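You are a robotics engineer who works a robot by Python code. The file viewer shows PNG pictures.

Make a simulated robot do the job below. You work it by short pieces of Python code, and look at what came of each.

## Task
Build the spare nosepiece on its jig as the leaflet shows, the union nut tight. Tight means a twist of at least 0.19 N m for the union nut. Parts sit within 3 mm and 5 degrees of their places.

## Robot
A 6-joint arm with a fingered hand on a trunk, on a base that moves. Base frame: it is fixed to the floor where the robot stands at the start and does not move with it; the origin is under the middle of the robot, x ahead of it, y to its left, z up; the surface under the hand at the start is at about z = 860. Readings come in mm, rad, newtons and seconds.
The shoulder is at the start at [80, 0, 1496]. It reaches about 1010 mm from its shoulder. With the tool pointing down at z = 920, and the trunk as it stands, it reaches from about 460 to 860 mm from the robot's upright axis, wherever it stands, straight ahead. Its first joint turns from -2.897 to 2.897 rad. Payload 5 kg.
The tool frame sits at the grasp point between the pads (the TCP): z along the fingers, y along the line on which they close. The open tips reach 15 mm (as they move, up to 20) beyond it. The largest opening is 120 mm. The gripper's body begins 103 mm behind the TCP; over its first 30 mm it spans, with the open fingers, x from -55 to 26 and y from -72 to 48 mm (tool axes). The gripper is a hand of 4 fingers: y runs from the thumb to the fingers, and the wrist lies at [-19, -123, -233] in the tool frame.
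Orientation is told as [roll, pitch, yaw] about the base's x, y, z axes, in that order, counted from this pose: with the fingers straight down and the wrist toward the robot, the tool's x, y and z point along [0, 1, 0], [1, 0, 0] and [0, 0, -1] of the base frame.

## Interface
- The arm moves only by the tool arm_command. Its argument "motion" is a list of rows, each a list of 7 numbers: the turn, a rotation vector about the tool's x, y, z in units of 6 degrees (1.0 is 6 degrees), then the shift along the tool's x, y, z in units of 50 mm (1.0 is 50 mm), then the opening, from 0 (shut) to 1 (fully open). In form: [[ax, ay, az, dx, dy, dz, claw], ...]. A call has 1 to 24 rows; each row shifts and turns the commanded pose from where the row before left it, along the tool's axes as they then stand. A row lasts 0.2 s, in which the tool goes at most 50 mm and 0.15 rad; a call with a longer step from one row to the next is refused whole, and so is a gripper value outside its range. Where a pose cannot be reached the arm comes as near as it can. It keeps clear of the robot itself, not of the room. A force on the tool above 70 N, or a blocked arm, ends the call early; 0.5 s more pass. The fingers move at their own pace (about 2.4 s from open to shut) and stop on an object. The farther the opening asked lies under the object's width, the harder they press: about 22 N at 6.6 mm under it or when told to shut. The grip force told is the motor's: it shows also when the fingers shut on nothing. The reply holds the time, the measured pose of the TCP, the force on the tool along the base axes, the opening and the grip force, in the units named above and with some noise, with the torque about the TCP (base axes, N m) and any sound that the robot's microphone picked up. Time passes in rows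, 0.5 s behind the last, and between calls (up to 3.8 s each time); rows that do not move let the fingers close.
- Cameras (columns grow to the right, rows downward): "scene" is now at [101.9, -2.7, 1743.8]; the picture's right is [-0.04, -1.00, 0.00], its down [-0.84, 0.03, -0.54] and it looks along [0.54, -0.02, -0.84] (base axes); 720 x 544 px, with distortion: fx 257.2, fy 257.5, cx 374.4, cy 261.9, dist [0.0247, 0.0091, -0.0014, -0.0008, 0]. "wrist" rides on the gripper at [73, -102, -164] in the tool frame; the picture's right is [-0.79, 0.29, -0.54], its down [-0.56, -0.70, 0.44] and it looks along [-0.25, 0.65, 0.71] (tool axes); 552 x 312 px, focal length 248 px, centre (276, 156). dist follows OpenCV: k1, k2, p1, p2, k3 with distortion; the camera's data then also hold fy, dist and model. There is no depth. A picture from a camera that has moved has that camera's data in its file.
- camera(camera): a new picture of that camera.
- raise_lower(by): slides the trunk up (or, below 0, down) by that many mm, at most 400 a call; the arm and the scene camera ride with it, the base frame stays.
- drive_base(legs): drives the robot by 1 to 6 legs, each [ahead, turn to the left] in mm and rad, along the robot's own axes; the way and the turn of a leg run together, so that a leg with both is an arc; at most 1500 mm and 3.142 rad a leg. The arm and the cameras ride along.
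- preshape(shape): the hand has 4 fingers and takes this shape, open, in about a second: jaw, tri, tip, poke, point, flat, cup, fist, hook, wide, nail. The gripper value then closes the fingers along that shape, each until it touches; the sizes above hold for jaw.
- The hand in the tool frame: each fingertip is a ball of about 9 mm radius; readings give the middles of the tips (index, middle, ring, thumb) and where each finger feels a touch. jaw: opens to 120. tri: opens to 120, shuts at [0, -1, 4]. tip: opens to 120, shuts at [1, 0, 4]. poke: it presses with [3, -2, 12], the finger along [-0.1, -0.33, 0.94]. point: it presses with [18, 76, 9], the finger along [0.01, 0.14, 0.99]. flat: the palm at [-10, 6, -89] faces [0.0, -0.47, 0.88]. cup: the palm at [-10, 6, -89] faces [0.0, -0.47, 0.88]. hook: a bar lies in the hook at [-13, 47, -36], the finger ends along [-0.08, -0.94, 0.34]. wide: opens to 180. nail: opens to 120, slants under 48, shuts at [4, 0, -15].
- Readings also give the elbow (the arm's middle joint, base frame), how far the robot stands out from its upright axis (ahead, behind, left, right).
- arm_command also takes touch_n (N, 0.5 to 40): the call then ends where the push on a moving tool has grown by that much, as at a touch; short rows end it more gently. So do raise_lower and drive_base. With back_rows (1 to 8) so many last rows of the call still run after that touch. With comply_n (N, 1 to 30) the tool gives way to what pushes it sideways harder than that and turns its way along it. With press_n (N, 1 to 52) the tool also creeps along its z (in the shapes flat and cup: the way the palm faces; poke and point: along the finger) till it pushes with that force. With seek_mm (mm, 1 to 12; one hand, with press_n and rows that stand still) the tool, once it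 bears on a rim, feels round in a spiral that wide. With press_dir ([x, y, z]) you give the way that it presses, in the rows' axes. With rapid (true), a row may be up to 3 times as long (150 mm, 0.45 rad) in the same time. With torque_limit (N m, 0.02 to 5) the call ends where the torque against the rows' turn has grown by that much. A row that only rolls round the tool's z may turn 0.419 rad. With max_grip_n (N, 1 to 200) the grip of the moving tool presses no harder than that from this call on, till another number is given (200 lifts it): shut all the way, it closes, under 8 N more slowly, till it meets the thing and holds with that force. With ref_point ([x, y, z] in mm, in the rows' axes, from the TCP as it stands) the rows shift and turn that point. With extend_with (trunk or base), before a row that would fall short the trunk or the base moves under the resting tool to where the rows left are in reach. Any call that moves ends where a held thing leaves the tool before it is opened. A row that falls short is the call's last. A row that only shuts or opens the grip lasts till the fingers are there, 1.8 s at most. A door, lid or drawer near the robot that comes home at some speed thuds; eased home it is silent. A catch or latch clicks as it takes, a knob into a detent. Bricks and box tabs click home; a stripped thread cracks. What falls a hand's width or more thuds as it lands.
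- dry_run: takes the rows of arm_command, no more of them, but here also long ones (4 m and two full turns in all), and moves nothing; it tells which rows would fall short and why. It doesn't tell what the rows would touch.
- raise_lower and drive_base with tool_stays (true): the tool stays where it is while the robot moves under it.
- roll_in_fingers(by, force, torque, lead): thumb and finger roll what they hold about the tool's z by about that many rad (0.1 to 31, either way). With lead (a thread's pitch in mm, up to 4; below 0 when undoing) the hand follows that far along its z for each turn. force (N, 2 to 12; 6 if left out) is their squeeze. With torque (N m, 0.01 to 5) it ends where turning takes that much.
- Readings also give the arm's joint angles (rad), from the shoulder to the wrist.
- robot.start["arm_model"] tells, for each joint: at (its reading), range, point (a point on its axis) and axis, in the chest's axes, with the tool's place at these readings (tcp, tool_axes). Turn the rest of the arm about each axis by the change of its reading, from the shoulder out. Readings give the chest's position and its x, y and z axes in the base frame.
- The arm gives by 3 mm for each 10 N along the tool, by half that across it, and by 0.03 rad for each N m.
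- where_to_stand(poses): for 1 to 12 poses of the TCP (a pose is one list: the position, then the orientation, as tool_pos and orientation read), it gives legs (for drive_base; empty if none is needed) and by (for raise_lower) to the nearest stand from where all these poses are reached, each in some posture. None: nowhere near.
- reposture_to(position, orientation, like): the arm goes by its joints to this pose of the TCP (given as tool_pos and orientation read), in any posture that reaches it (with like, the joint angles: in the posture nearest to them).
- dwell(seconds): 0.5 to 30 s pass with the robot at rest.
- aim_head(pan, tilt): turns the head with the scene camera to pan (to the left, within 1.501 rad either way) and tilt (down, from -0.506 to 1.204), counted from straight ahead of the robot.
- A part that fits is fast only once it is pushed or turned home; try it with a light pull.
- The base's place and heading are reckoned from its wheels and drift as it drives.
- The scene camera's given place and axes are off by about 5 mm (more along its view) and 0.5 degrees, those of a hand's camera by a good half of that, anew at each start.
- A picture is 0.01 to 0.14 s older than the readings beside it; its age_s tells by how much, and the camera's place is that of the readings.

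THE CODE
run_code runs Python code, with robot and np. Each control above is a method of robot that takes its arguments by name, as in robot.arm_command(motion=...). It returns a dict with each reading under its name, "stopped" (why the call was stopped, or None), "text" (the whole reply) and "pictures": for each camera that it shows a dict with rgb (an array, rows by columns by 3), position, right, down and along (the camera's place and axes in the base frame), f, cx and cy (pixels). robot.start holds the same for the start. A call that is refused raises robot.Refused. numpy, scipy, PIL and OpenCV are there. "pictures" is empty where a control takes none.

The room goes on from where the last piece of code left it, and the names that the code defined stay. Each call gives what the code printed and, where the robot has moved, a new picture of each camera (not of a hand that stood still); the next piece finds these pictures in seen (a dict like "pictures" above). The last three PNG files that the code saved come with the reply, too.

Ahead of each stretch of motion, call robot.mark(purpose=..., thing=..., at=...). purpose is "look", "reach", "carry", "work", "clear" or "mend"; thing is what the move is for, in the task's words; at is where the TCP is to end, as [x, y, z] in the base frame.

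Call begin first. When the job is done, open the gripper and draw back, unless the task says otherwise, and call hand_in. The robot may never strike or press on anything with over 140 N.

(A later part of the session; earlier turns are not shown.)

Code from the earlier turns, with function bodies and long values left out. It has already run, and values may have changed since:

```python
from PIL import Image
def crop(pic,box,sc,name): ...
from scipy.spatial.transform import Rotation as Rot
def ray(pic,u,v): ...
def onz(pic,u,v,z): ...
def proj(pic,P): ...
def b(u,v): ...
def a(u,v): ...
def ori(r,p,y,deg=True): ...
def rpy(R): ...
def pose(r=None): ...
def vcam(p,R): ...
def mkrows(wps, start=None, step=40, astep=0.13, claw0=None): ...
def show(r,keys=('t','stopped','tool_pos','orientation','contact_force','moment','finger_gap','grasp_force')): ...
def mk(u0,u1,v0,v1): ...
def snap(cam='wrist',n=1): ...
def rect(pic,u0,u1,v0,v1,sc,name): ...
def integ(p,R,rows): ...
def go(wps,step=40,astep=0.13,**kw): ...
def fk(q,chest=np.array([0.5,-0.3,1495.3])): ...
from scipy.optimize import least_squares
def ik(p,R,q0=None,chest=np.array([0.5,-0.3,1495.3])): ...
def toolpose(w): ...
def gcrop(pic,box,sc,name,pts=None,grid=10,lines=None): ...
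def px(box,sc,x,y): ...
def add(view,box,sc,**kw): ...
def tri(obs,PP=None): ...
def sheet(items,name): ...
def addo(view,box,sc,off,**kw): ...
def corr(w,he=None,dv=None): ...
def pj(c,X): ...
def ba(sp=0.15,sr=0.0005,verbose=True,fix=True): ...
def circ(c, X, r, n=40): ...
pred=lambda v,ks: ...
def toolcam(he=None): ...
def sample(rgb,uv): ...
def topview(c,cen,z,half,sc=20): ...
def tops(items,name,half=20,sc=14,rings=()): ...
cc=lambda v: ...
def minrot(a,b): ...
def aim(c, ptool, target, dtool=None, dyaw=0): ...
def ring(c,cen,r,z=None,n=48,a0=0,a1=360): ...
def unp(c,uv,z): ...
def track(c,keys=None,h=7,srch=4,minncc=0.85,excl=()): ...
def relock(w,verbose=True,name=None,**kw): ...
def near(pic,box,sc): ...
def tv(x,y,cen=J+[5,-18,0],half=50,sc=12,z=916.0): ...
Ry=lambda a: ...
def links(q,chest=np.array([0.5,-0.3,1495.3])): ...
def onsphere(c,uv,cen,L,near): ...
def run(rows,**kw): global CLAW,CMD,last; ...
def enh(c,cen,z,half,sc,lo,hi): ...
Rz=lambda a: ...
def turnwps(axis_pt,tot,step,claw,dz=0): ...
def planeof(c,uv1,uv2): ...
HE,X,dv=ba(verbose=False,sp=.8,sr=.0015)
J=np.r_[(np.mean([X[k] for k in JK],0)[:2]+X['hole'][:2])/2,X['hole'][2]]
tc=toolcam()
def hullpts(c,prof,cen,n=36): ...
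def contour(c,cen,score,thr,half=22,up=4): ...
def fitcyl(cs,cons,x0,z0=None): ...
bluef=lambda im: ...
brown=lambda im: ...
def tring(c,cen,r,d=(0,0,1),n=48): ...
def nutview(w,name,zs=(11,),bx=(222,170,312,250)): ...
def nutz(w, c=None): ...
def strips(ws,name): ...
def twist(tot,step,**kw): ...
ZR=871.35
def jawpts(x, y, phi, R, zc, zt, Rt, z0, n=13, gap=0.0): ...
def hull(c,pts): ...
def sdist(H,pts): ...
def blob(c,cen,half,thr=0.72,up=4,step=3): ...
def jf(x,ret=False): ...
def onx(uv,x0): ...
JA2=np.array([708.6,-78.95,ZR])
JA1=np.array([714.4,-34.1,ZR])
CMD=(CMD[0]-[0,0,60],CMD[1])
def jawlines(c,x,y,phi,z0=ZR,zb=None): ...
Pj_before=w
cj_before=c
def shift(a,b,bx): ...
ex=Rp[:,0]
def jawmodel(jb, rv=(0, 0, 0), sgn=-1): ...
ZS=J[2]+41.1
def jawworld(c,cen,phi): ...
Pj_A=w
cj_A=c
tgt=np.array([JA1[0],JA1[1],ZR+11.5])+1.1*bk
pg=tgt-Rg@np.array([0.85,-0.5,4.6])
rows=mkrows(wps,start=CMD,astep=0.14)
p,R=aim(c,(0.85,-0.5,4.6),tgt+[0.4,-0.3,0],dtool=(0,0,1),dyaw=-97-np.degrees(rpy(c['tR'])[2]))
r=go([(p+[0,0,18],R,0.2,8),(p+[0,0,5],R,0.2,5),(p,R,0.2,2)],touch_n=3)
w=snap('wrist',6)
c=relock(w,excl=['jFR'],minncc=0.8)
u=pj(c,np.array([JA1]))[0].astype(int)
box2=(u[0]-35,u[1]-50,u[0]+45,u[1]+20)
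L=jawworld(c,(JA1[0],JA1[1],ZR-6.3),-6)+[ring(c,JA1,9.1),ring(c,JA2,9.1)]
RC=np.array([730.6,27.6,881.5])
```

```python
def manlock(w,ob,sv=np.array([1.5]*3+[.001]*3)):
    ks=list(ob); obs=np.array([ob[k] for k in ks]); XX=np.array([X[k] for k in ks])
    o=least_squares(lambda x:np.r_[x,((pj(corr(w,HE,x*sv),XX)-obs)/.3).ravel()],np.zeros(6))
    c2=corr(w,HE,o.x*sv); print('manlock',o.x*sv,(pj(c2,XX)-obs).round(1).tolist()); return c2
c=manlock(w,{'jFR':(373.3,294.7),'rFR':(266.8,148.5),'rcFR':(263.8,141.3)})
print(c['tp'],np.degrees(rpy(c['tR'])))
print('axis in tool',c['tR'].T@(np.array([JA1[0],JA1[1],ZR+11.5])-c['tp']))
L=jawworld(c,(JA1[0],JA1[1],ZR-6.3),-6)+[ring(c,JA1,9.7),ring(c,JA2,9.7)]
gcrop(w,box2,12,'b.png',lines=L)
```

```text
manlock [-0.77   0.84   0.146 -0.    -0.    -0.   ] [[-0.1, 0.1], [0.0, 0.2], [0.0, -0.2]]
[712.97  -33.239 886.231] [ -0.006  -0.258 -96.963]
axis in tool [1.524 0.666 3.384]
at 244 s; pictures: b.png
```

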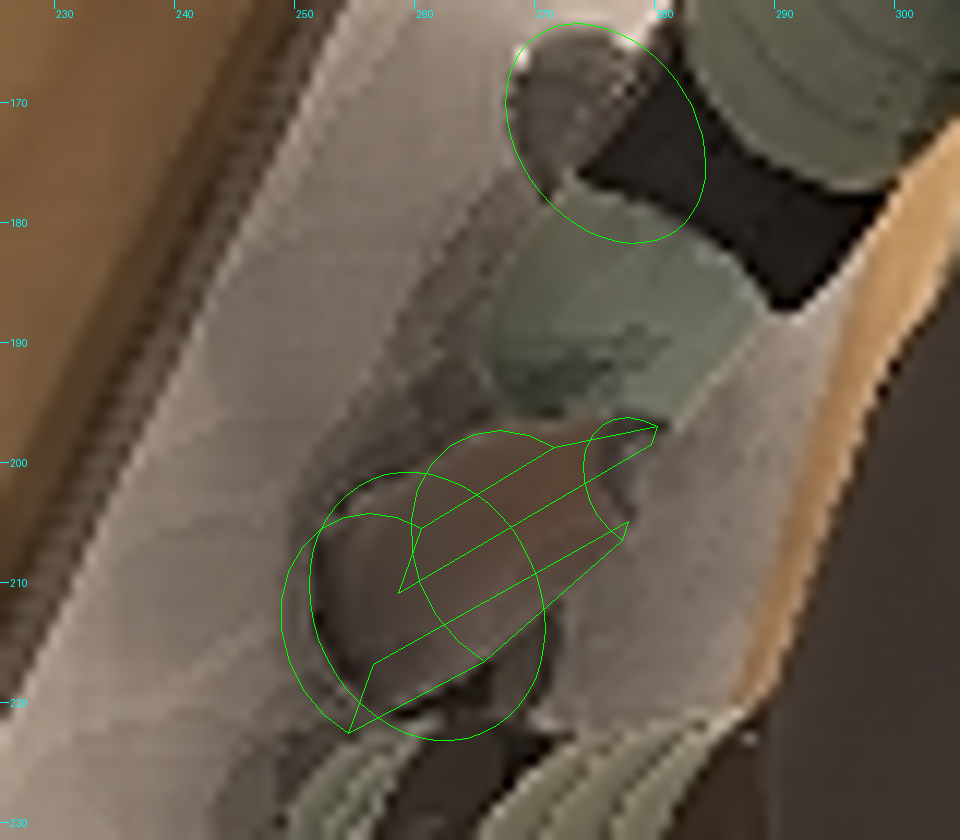

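```python
Pj1_before=w; cj1_before=c
p=CMD[0]+CMD[1]@np.array([1.1,1.8,-0.3])
r=go([(p,None,0.19),(p,None,0.17),(p,None,0.14),(p,None,0.0)],max_grip_n=5)
print(r['fingertips'],r.get('touch'))
w=snap('wrist',6)
gcrop(w,box2,12,'a.png',lines=[pj(tc,o) for o in jawmodel((-0.1,-0.5,22),sgn=1)]); gcrop(w,box2,12,'b.png')
```

```text
{'t': 245.7, 'stopped': None, 'tool_pos': [714.5, -32.6, 887.9], 'orientation': [-0.001, -0.007, -1.693], 'contact_force': [0.3, 0.0, -0.3], 'moment': [-0.02, 0.01, -0.04], 'finger_gap': 16.3, 'grasp_force': 4.6}
[[1.7, 15.1, 6.0], [-10.4, -4.0, -59.3], [-33.1, -7.7, -69.8], [0.1, -16.8, 2.2]] [[-0.3, 9.7, 3.4], None, None, [0.1, -9.2, 3.2]]
at 246 s; pictures: scene, wrist, a.png, b.png
```

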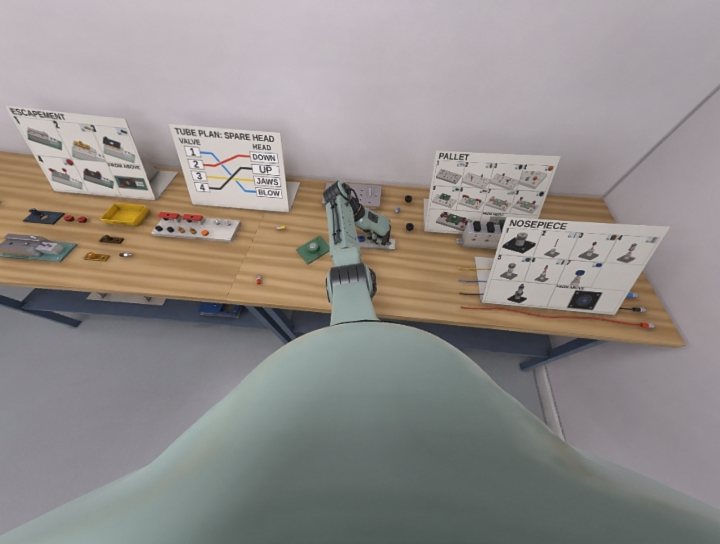

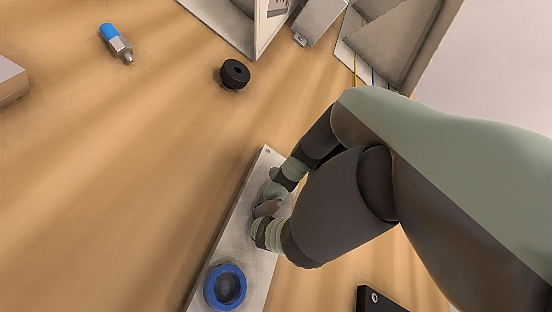

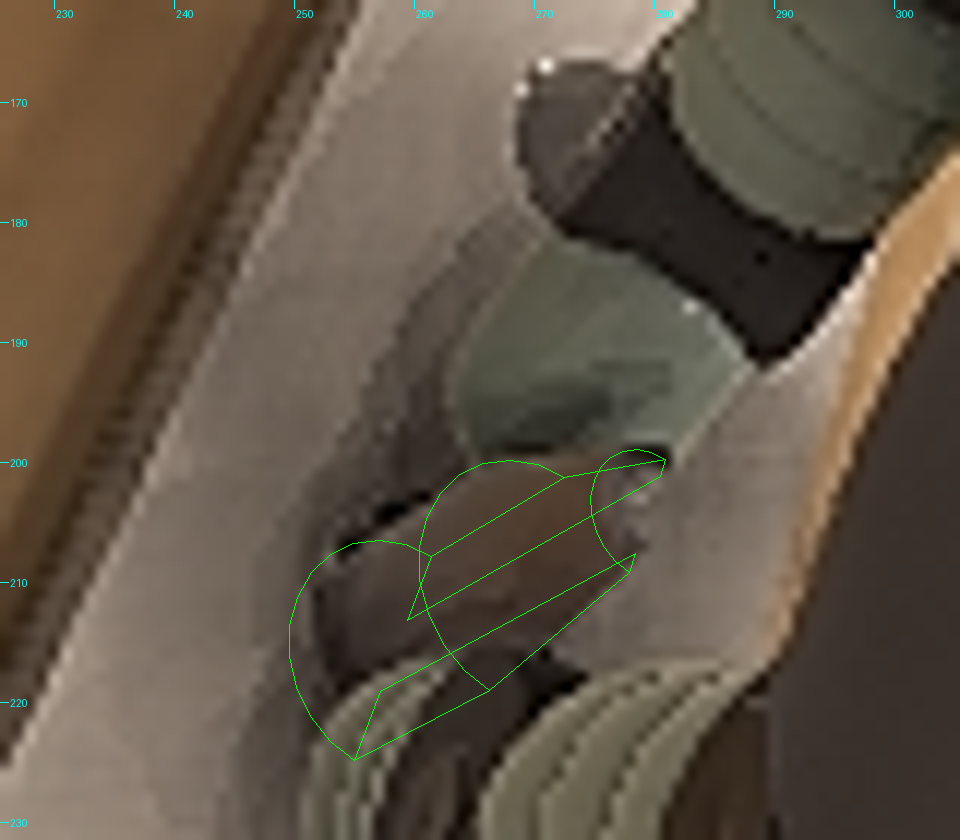

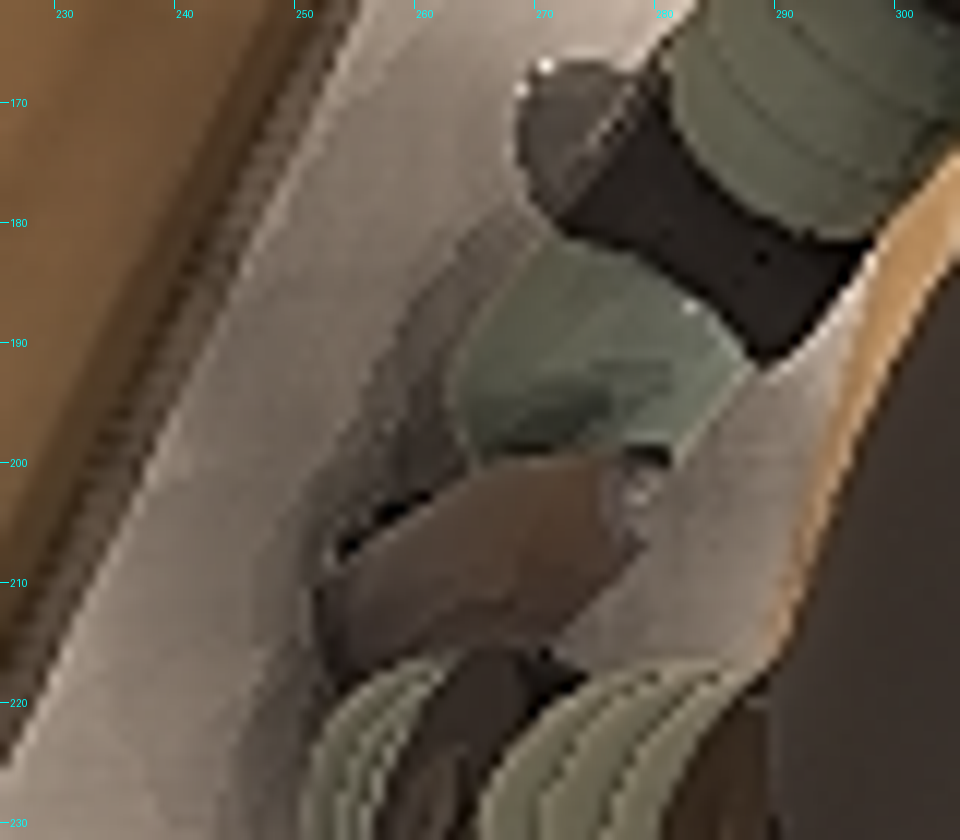

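```python
Pj1_grip=w
jt=np.array([-0.1,-0.3,22.0])
Rp=ori(0,0,-7.2)
ph=np.array([J[0],J[1],ZS+12])+12*ex-Rp@jt+np.array([-0.6,-1.6,2.0]); print(ph)
p0=CMD[0].copy()
wps=[(p0+[0,0,5],None,0.0,2.5),(p0+[0,0,13],None,0.0,4),(p0+[0,0,33],None,0.0,10),(p0+[-10,6,60],ori(0,0,-90),0.0,25),
     (np.array([645,28,998.]),ori(0,0,-50),0.0,25),(ph+[14,18,14],ori(0,0,-14),0.0,25),(ph+[2,5,3],Rp,0.0,12),(ph,Rp,0.0,4)]
rows=mkrows(wps,start=CMD); print(len(rows))
t=robot.dry_run(motion=rows)['text']; print(t)
if t.startswith('every row'):
    robot.mark(purpose='carry',thing='jaw',at=[float(x) for x in ph])
    r=run(rows); show(r); print(r['fingertips'],r.get('touch'))
```

```text
[562.15   41.741 988.255]
23
every row is in reach
fingertips at the last pose, as now bent (base frame): [[578.0, 43.0, 981.0], [557.0, 33.0, 1045.0], [550.0, 11.0, 1055.0], [546.0, 45.0, 983.0]]
{'t': 250.8, 'stopped': None, 'tool_pos': [563.6, 45.1, 986.3], 'orientation': [0.001, 0.001, -0.137], 'contact_force': [0.1, 0.0, 0.7], 'moment': [-0.02, 0.02, 0.02], 'finger_gap': 12.4, 'grasp_force': 5.3}
[[1.2, 15.9, 5.2], [-10.7, -3.9, -67.6], [-32.9, -5.5, -75.9], [1.6, -16.2, 4.4]] [[1.0, 8.8, 4.3], None, None, [2.8, -8.7, 4.5]]
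at 251 s; pictures: scene, wrist
```

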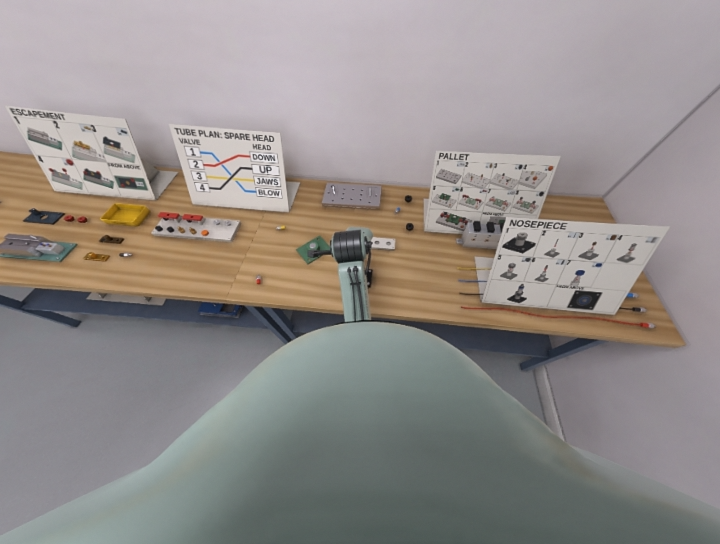

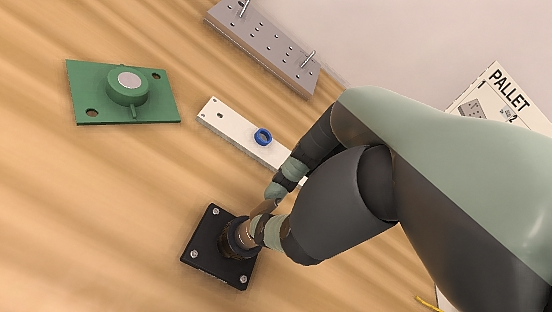

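```python
w=snap('wrist',6); c=relock(w,excl=['jFR'],minncc=0.8)
print(c['tp'],np.degrees(rpy(c['tR'])),CMD[0])
Pj1_h2=w; cj1_h2=c
box2=(232,188,297,243)
L=[pj(tc,o) for o in jawmodel(jt,sgn=1)]+[ring(c,J,12.9,ZS)]
gcrop(w,box2,15,'b.png',lines=L); gcrop(w,box2,15,'a.png')
print('jaw bottom',c['tp']+c['tR']@jt-np.array([J[0],J[1],ZS]))
```

```text
relock 24 [-1.175 -1.009  0.546] [ 0.005 -0.041 -0.014] rms 0.17 {'jFL': [-0.1, 0.3], 'jNL': [0.0, 0.1], 'jNR': [0.0, -0.0], 'cFL': [0.0, -0.1], 'g4': [0.6, 0.2]}
[564.066  43.922 985.87 ] [ 0.117 -0.036 -7.601] [562.15   41.741 988.255]
jaw bottom [ 2.839 12.531 11.614]
at 251 s; pictures: b.png, a.png
```

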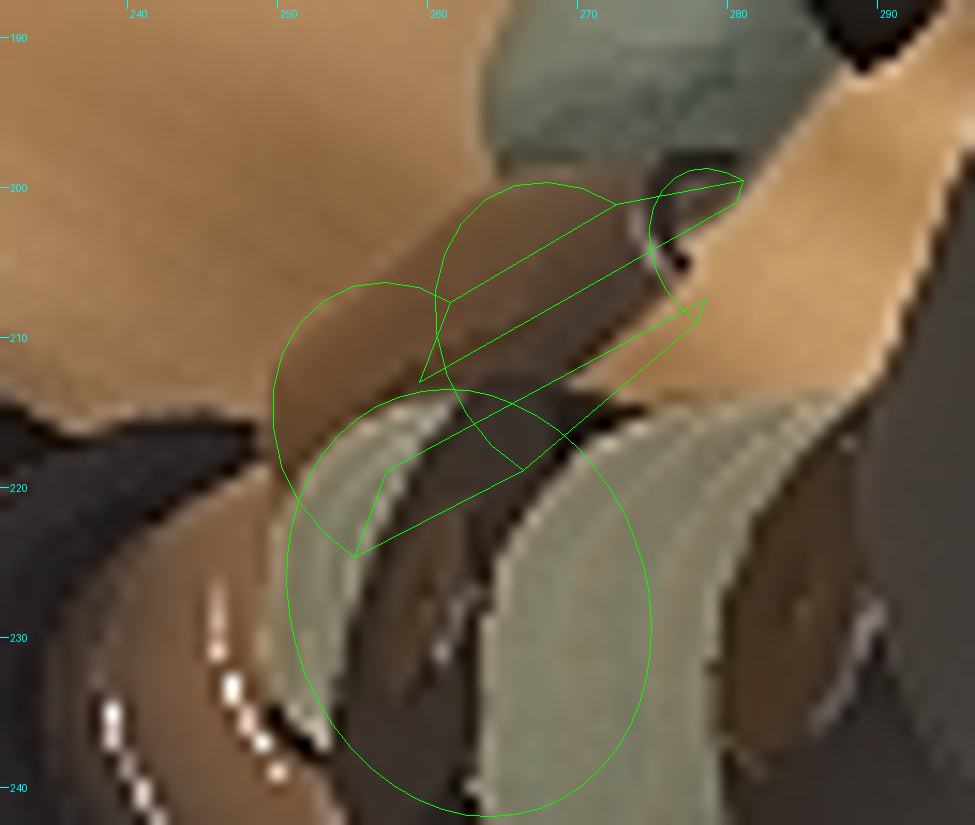

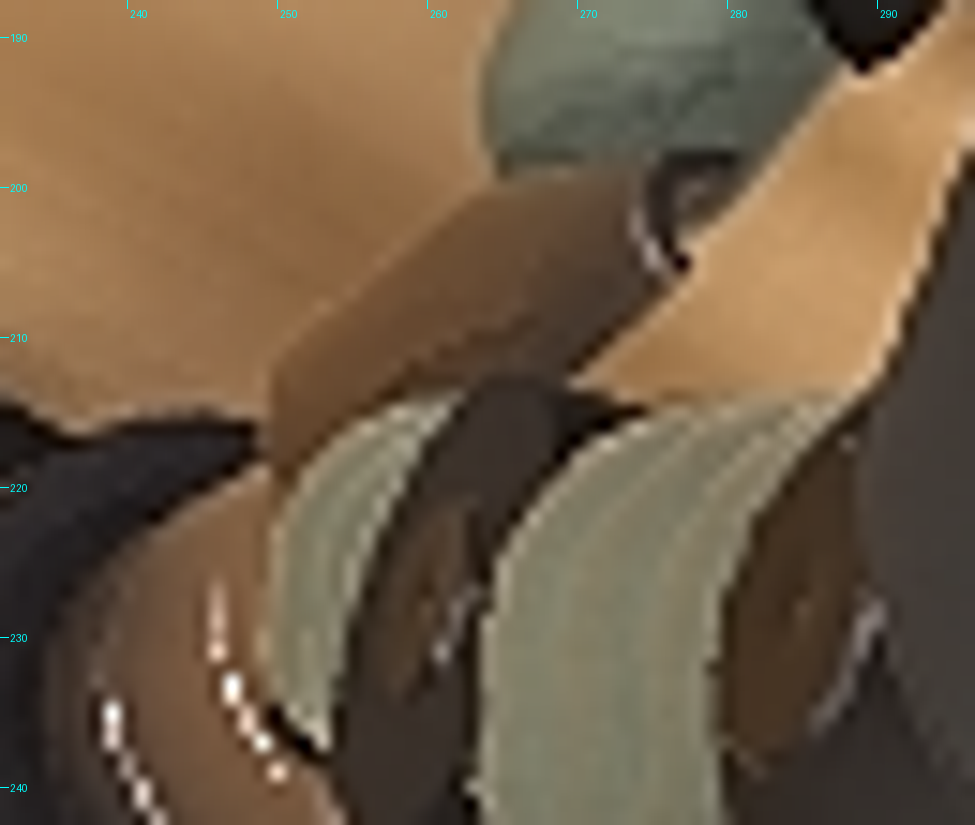

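```python
from scipy.ndimage import map_coordinates
def edgepts(w,segs,ch=None,half=2.5):
    im=w['rgb'].astype(float); out=[]
    for (a,b,n) in segs:
        a=np.array(a,float); b=np.array(b,float); d=(b-a)/np.linalg.norm(b-a); nn=np.array([-d[1],d[0]])
        for t in np.linspace(0,1,n):
            q=a+t*(b-a); s=np.linspace(-half,half,41)
            pr=np.mean([np.stack([map_coordinates(im[...,k],[q[1]+s*nn[1]+e*d[1],q[0]+s*nn[0]+e*d[0]],order=3) for k in range(3)],1) for e in(-.7,0,.7)],0)
            g=np.linalg.norm(np.gradient(pr,axis=0),axis=1); i=np.argmax(g); out.append(q+s[i]*nn)
    return np.array(out)
def jawcloud(x,sgn=1):
    # x: pinch-height axis point (3), rotvec deg (3); pinch height is 17.8 above the bottom
    Q=Rot.from_rotvec(np.radians(x[3:6])).as_matrix(); t=np.linspace(-np.pi/2,np.pi/2,25)
    pts=np.concatenate([np.stack([sgn*r_*np.cos(t),r_*np.sin(t),np.full(25,17.8-h)],1) for r_,h in((7.8,0),(8.6,1.0),(8.6,18.6),(4.4,33.4))])
    cor=np.array([[0,3.7,17.8-33.4],[0,-3.7,17.8-33.4]])
    return x[:3]+pts@Q.T, x[:3]+cor@Q.T, Q
from scipy.spatial import ConvexHull
def hdist(P2,q):
    H=ConvexHull(P2); return (q@H.equations[:,:2].T+H.equations[:,2]).max(1),P2[np.r_[H.vertices,H.vertices[0]]]
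def fitjaw(E,cor,x0,sig):
    def res(x):
        pts,cr,Q=jawcloud(x); d,_=hdist(pj(tc,pts),E)
        return np.r_[d/.3,((pj(tc,cr)-cor)/.6).ravel(),(x-x0)/sig]
    o=least_squares(res,x0,loss='soft_l1',diff_step=None,x_scale=1.0); x=o.x
    cov=np.linalg.inv(o.jac.T@o.jac)
    print(x.round(2),np.sqrt(np.diag(cov)).round(2),res(x)[:len(E)+4].round(1)); return x
E0=edgepts(Pj1_before,[((255,204.5),(263,199),5),((267,196.8),(273,196.5),3),((277,207),(270,213),4),((268,215),(260,219.7),4)],half=1.6)
x0=fitjaw(E0,np.array([[280.8,197.2],[278.0,204.5]]),np.array([1,1.5,3.4,0,0,0.]),np.array([2,2,.3,3,3,5]))
E1=edgepts(w,[((251,211),(263,200.8),7),((266,199.2),(272,199),3),((276,207.5),(271,211.8),4),((249.4,212.5),(249.4,214.5),2)],half=1.6)
x1=fitjaw(E1,np.array([[280.2,198.2],[277.0,205.2]]),np.array([1,-0.3,4.0,0,0,0.]),np.array([2,.7,.8,3,10,10]))
bx=(243,190,288,228); ims=[]
for ww,xx,E in((Pj1_before,x0,E0),(w,x1,E1)):
    pts,cr,Q=jawcloud(xx); ims.append(gcrop(ww,bx,14,None,pts=np.r_[E,pj(tc,cr)],lines=[hdist(pj(tc,pts),E)[1]]))
S=Image.new('RGB',(ims[0].width*2,ims[0].height)); S.paste(ims[0],(0,0)); S.paste(ims[1],(ims[0].width,0)); S.save('a.png')
```

```text
[ 1.22  1.38  3.39  0.35 -0.27 -3.76] [0.35 0.49 0.3  1.97 1.33 1.53] [ 0.9  1.9 -0.6 -0.2 -0.5  1.   0.3 -4.3 -0.5 -0.5  2.6 -0.1 -0.7 -0.1  0.5  4.5 -0.8 -0.2  0.5  1.1]
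[ 0.62 -0.53  4.1   5.77 -2.28  7.33] [0.3  0.45 0.68 1.36 0.62 2.35] [ 0.3 -0.  -1.2 -0.5 -0.6 -0.2  0.1  2.   0.8 -5.5  0.6  0.2 -0.4 -0.3  1.2 -0.   0.1  0.6  0.5  0.3]
at 251 s; pictures: a.png
```

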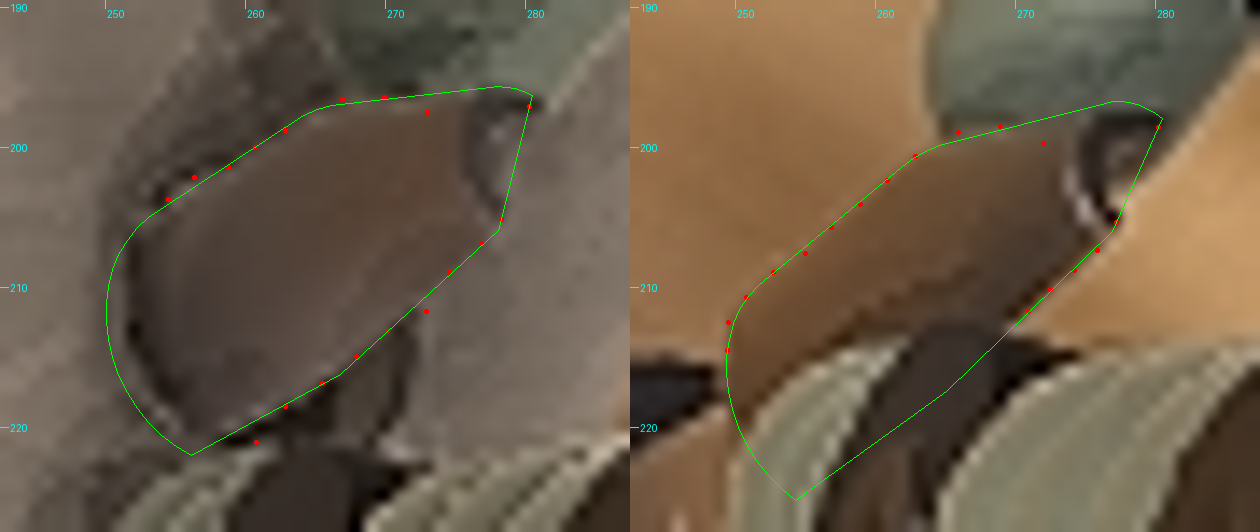

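```python
bx=(226,200,266,238)
gcrop(Pj_A,bx,24,'a.png')
im=Pj_A['rgb'].astype(float); im2=np.clip((im-40)*2.6,0,255).astype(np.uint8)
gcrop(im2,bx,24,'b.png',lines=jawworld(cj_A,(J[0]+0.9,J[1]+0.7,ZS-7.0),-97.2))
im=Pj_before['rgb'].astype(float); im2=np.clip((im-40)*2.0,0,255).astype(np.uint8)
gcrop(im2,(248,192,288,230),24,'c.png',lines=jawworld(cj_before,(JA2[0],JA2[1],ZR-6.3),-6))
```

```text
at 251 s; pictures: a.png, b.png, c.png
```

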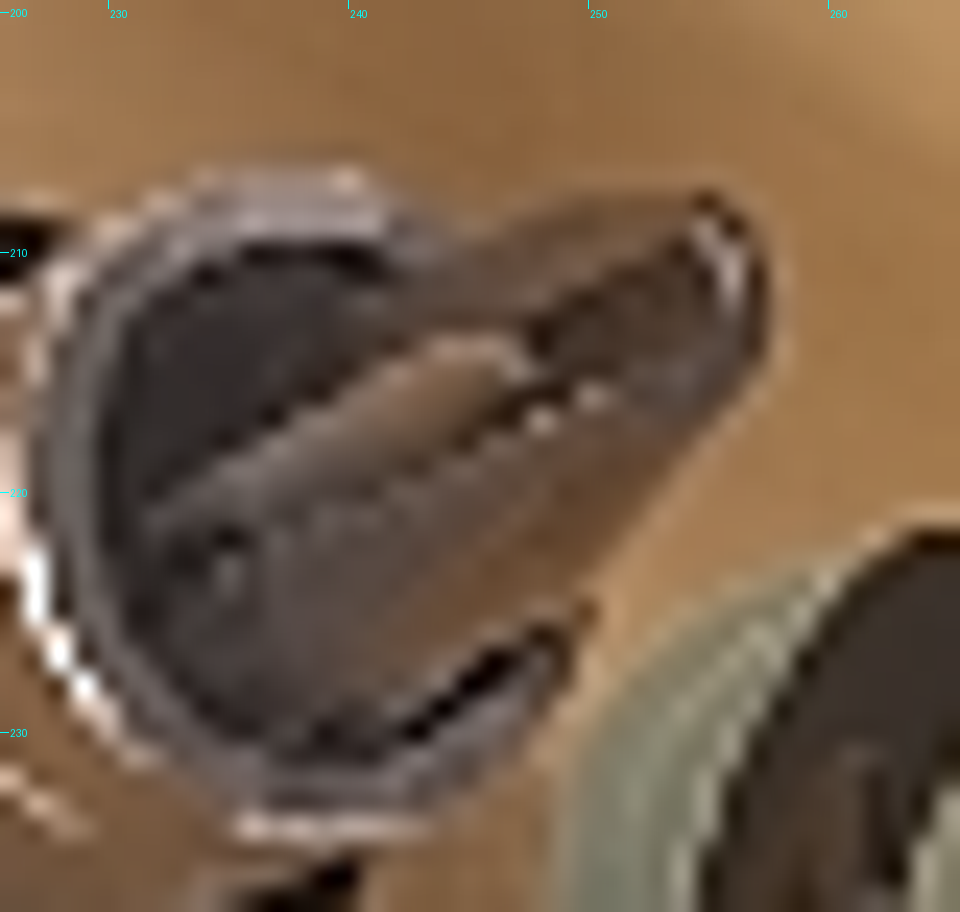

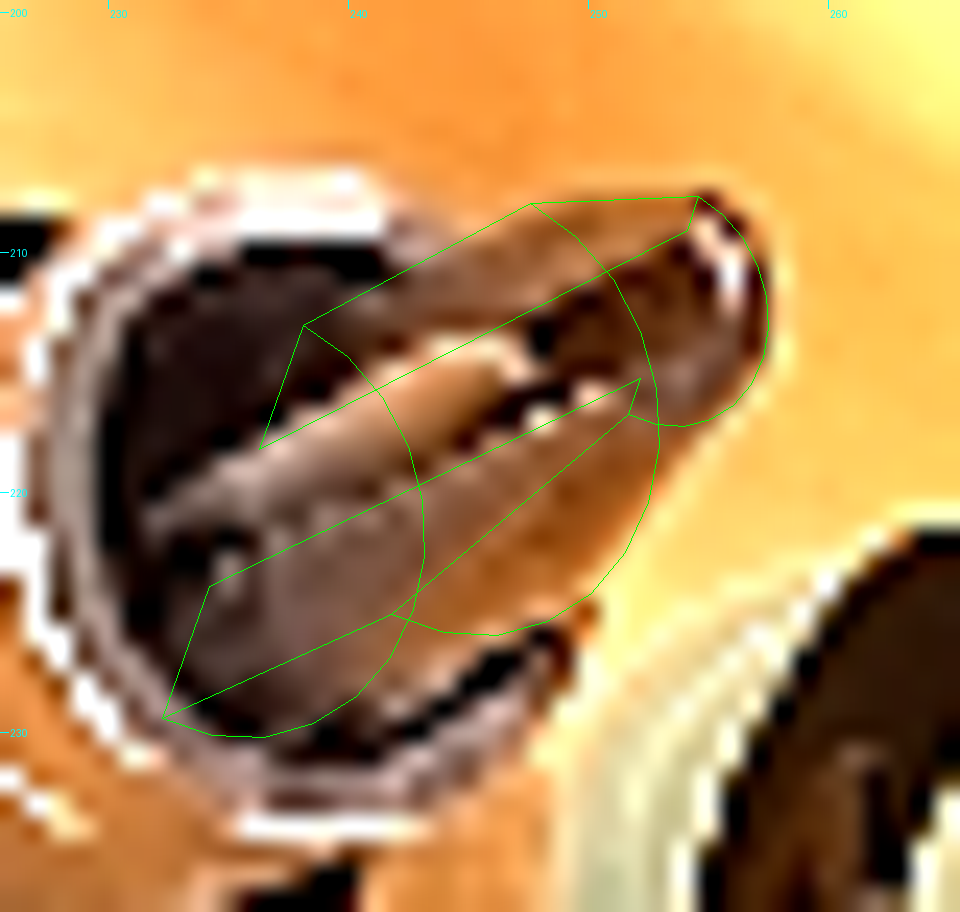

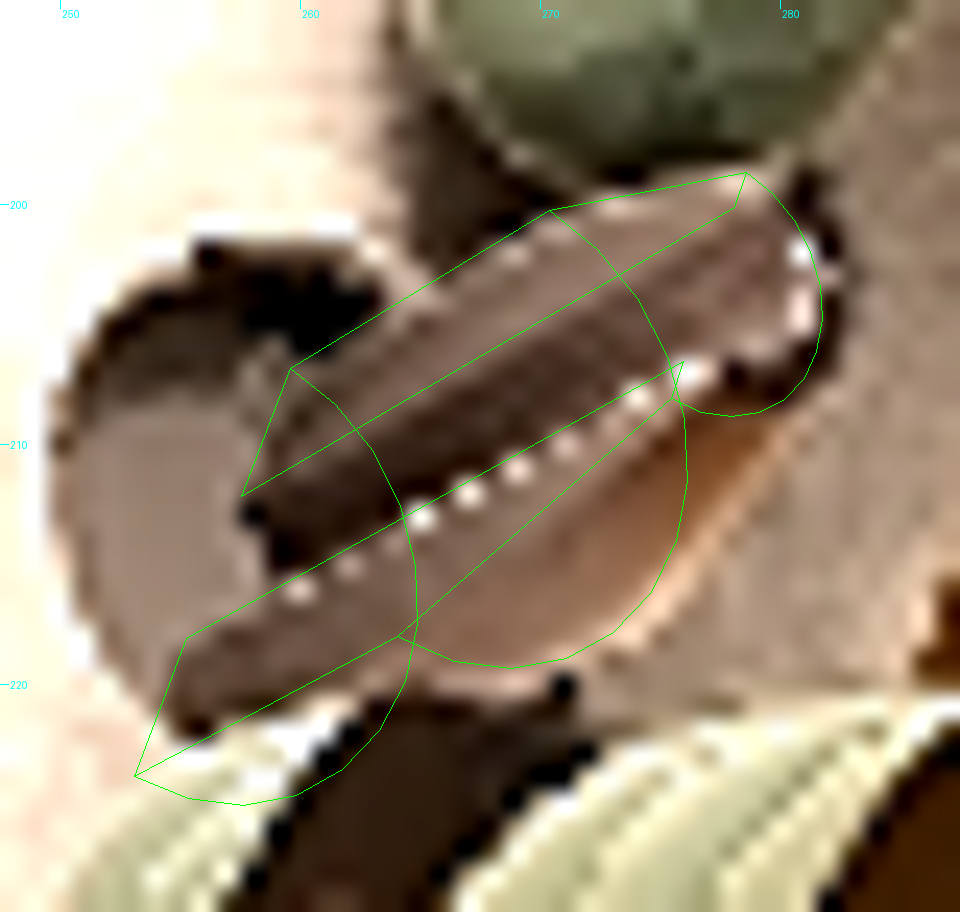

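```python
pts,cr,Q=jawcloud(x1); jt=x1[:3]+Q@np.array([0,0,17.8]); jd=Q[:,2]; print(jt,jd)
tg=np.array([J[0],J[1],ZS+2.5])+1.5*ex
Qm=minrot(c['tR']@jd,np.array([0,0,-1.])); ch=Qm@c['tR']@Q[:,1]; hd=np.degrees(np.arctan2(ch[1],ch[0])); print(hd)
p,R=aim(c,jt,tg,dtool=jd,dyaw=-7.2-hd); print(p,np.degrees(rpy(R)))
robot.mark(purpose='carry',thing='jaw',at=[float(x) for x in p-[0,1.5,10]])
r=go([(p+5*ex+[0,0,2],R,0.0,3),(p+2*ex+[0,0,0.3],R,0.0,1.8),(p,R,0.0,1.0)],touch_n=2); print(r['fingertips'],r.get('touch'))
w=snap('wrist',6); c=relock(w,excl=['jFR'],minncc=0.8)
print(c['tp'],np.degrees(rpy(c['tR'])),CMD[0])
print('jaw bottom',c['tp']+c['tR']@jt-np.array([J[0],J[1],ZS]))
box2=(232,188,297,240)
L=[hdist(pj(tc,pts),E1)[1],ring(c,J,12.9,ZS),ring(c,J,9.1,ZS)]
gcrop(w,box2,15,'b.png',lines=L); gcrop(w,box2,15,'a.png')
```

```text
[ 0.027 -2.358 21.793] [-0.033 -0.103  0.994]
-14.932664325737939
[559.316  29.927 979.047] [ 1.752 -5.876  0.443]
{'t': 252.9, 'stopped': None, 'tool_pos': [559.7, 32.2, 977.3], 'orientation': [0.033, -0.105, -0.001], 'contact_force': [-0.2, 0.1, -0.2], 'moment': [-0.02, 0.01, -0.01], 'finger_gap': 14.7, 'grasp_force': 5.3}
[[1.2, 15.9, 5.2], [-10.7, -3.9, -67.6], [-32.9, -5.5, -75.9], [1.4, -16.6, 3.3]] [[0.3, 9.1, 4.9], None, None, [2.3, -8.3, 4.9]]
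relock 25 [ 0.578  0.127 -0.174] [-0.345 -0.638  0.018] rms 0.19 {'jFL': [-0.1, -0.1], 'jNL': [0.2, 0.2], 'jNR': [-0.2, -0.1], 'cFL': [-0.3, -0.2], 'g3': [0.7, -0.0]}
[560.287  32.504 976.534] [ 1.939 -6.036 -0.035] [559.316  29.927 979.047]
jaw bottom [-0.703  1.895  2.372]
at 253 s; pictures: scene, wrist, b.png, a.png
```

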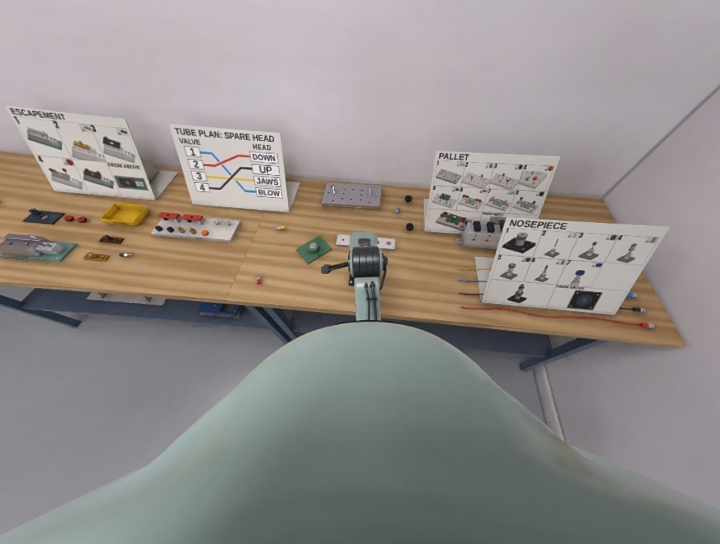

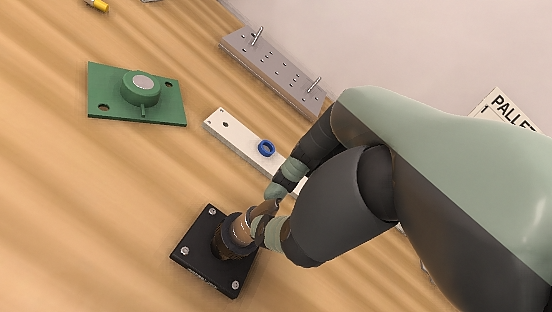

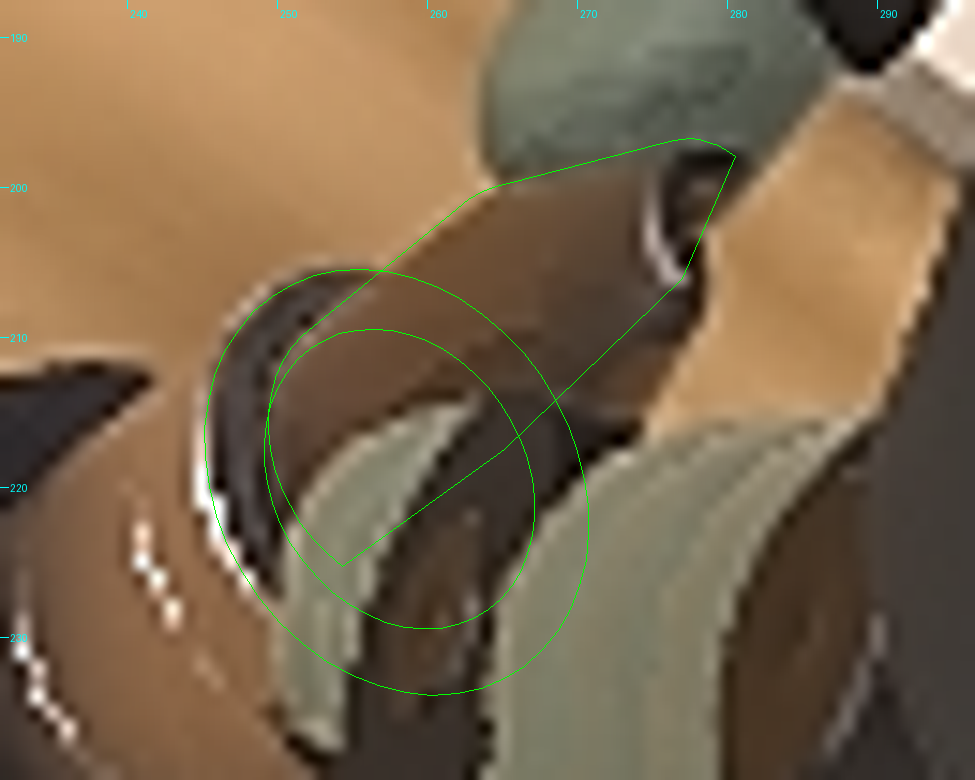

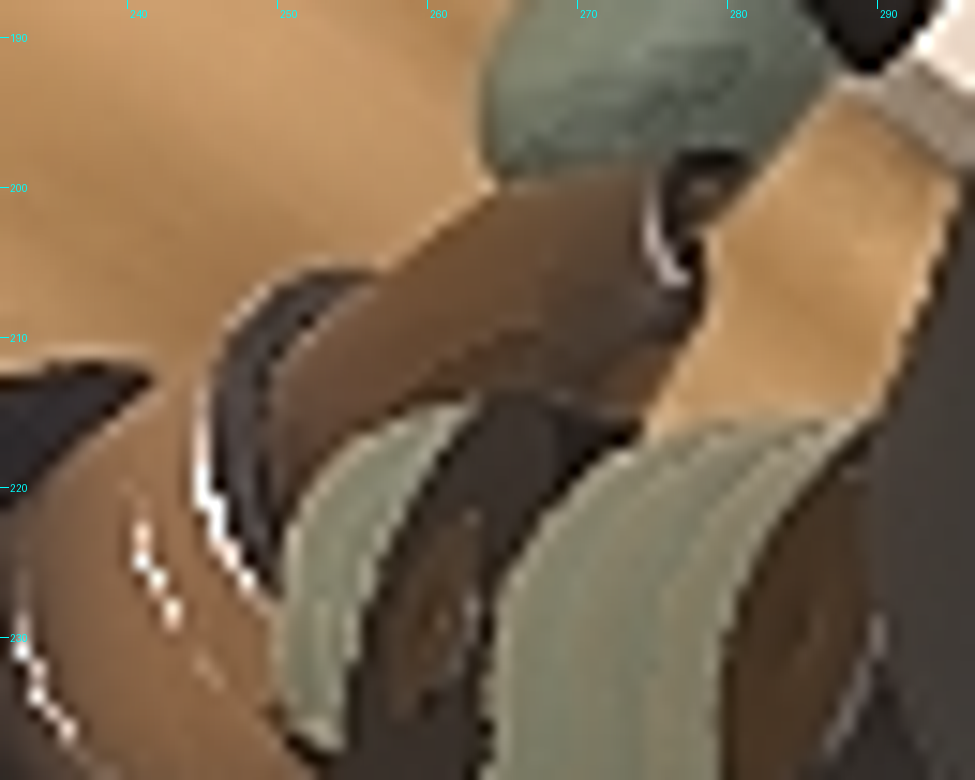

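```python
p0=CMD[0].copy(); Pj1_over=w
r=go([(p0+[0.6,-2.0,-0.8],None,0.0,0.8),(p0+[0.6,-2.0,-5.5],None,0.0,0.8)],touch_n=2.2); print(r['fingertips'],r.get('touch'))
w=snap('wrist',6); c=relock(w,excl=['jFR'],minncc=0.8)
print(c['tp'],np.degrees(rpy(c['tR'])),CMD[0])
print('jaw bottom',c['tp']+c['tR']@jt-np.array([J[0],J[1],ZS]))
L=[hdist(pj(tc,pts),E1)[1],ring(c,J,12.9,ZS),ring(c,J,9.1,ZS)]
gcrop(w,box2,15,'b.png',lines=L); gcrop(w,box2,15,'a.png')
```

```text
stopped in row 9: the force on the tool changed by as much as was asked; the commanded pose now lies on the row's line, as far along as the tool got
{'t': 255.5, 'stopped': "stopped in row 9: the force on the tool changed by as much as was asked; the commanded pose now lies on the row's line, as far along as the tool got", 'tool_pos': [560.1, 29.0, 972.2], 'orientation': [0.033, -0.105, -0.001], 'contact_force': [0.1, 1.0, -1.1], 'moment': [-0.01, 0.0, -0.04], 'finger_gap': 13.7, 'grasp_force': 4.9}
[[1.7, 14.9, 5.6], [-10.7, -3.9, -67.6], [-32.9, -5.5, -75.9], [0.1, -16.6, 2.8]] [[1.7, 8.3, 4.3], None, None, [1.7, -8.7, 4.2]]
relock 25 [-0.602  0.328 -0.539] [ 0.063 -0.206 -0.94 ] rms 0.19 {'jFL': [-0.2, -0.1], 'jNL': [0.2, 0.0], 'jNR': [-0.2, 0.1], 'cFL': [-0.5, -0.1]}
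[560.789  29.487 972.348] [ 1.862 -5.994 -0.056] [559.916  27.927 973.547]
jaw bottom [-0.217 -1.151 -1.814]
at 255 s; pictures: scene, wrist, b.png, a.png
```

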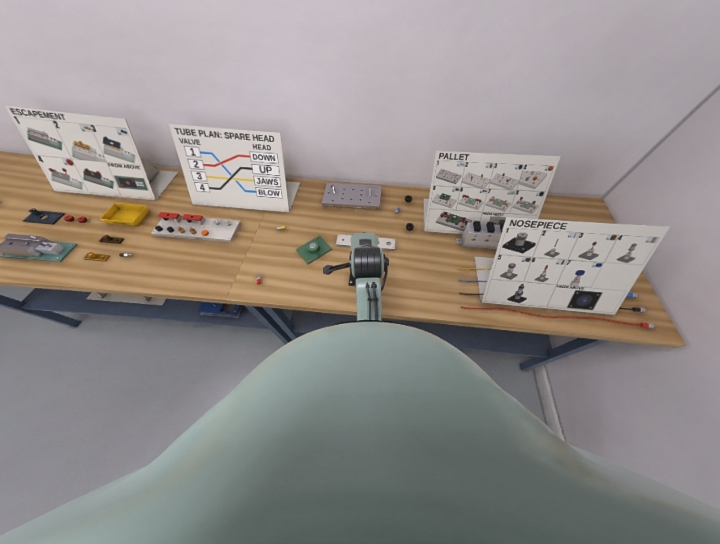

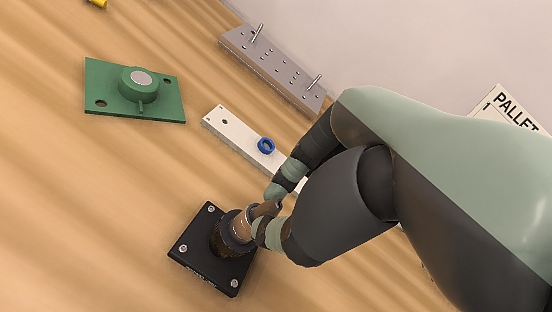

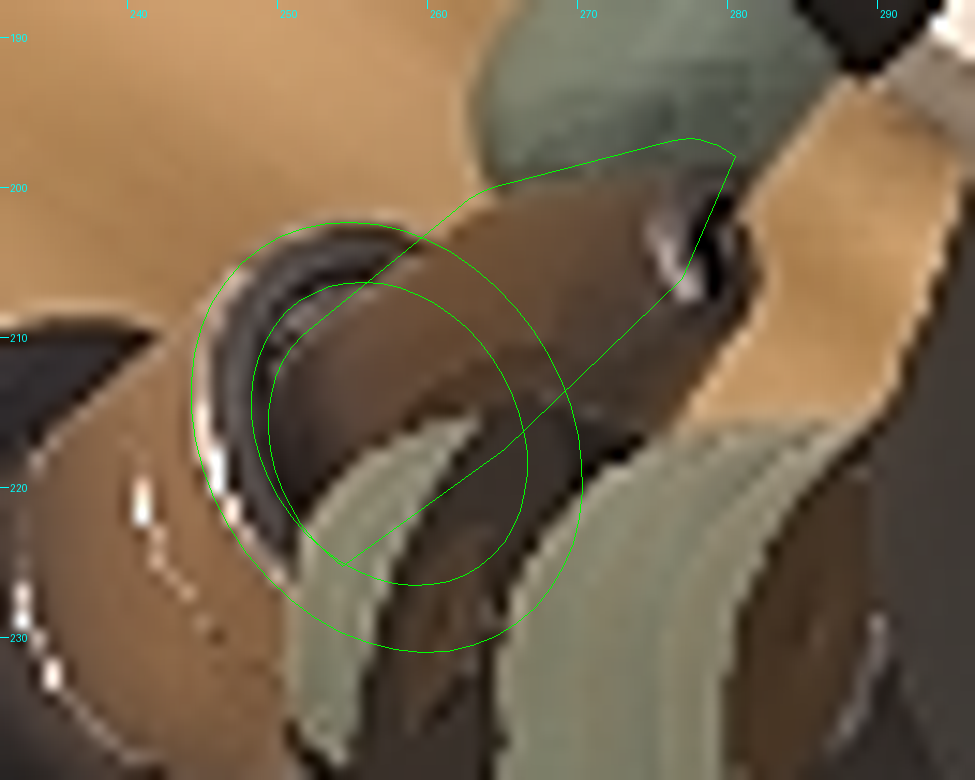

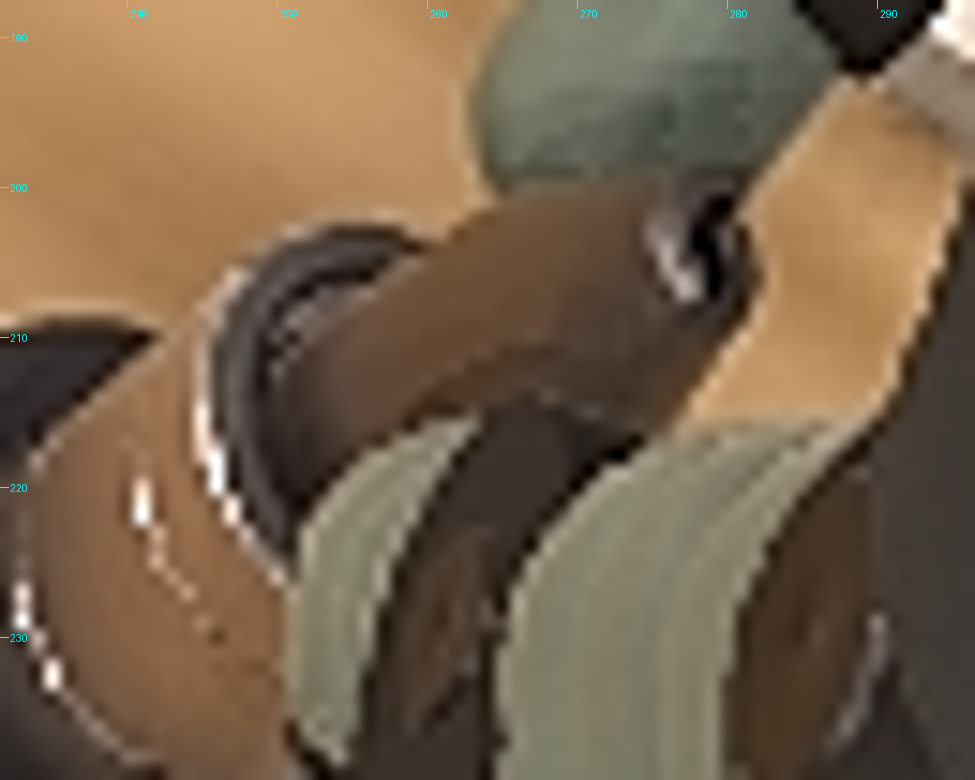

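```python
p0=CMD[0].copy()
r=go([(p0+[0.1,0.9,-1.0],None,0.0,0.8),(p0+[0.1,0.9,-5.4],None,0.0,0.7)],touch_n=3); print(r['fingertips'],r.get('touch'))
w=snap('wrist',6); c=relock(w,excl=['jFR'],minncc=0.8)
print(c['tp'],np.degrees(rpy(c['tR'])),CMD[0])
print('jaw bottom',c['tp']+c['tR']@jt-np.array([J[0],J[1],ZS]))
L=[ring(c,J,12.9,ZS),ring(c,J,4.4,ZS-7+33.4),ring(c,J,8.6,ZS-7+18.6)]
gcrop(w,box2,15,'b.png',lines=L); gcrop(w,box2,15,'a.png')
```

```text
{'t': 257.6, 'stopped': None, 'tool_pos': [560.7, 30.6, 968.1], 'orientation': [0.033, -0.107, -0.001], 'contact_force': [-0.2, -0.2, 1.5], 'moment': [0.02, 0.01, -0.02], 'finger_gap': 13.8, 'grasp_force': 5.6}
[[1.7, 14.9, 5.6], [-10.7, -3.9, -67.6], [-32.9, -5.5, -75.9], [0.1, -16.6, 2.8]] [[0.5, 8.9, 4.8], None, None, [1.9, -9.8, 3.9]]
relock 25 [-0.616 -0.914 -0.863] [-0.207  0.569  0.158] rms 0.15 {'jFL': [0.0, -0.0], 'jNL': [0.2, 0.1], 'jNR': [-0.0, -0.1], 'cFL': [-0.3, -0.0]}
[560.991  31.066 967.07 ] [ 1.848 -6.067 -0.079] [560.016  28.827 968.147]
jaw bottom [ 0.013  0.422 -7.093]
at 258 s; pictures: scene, wrist, b.png, a.png
```

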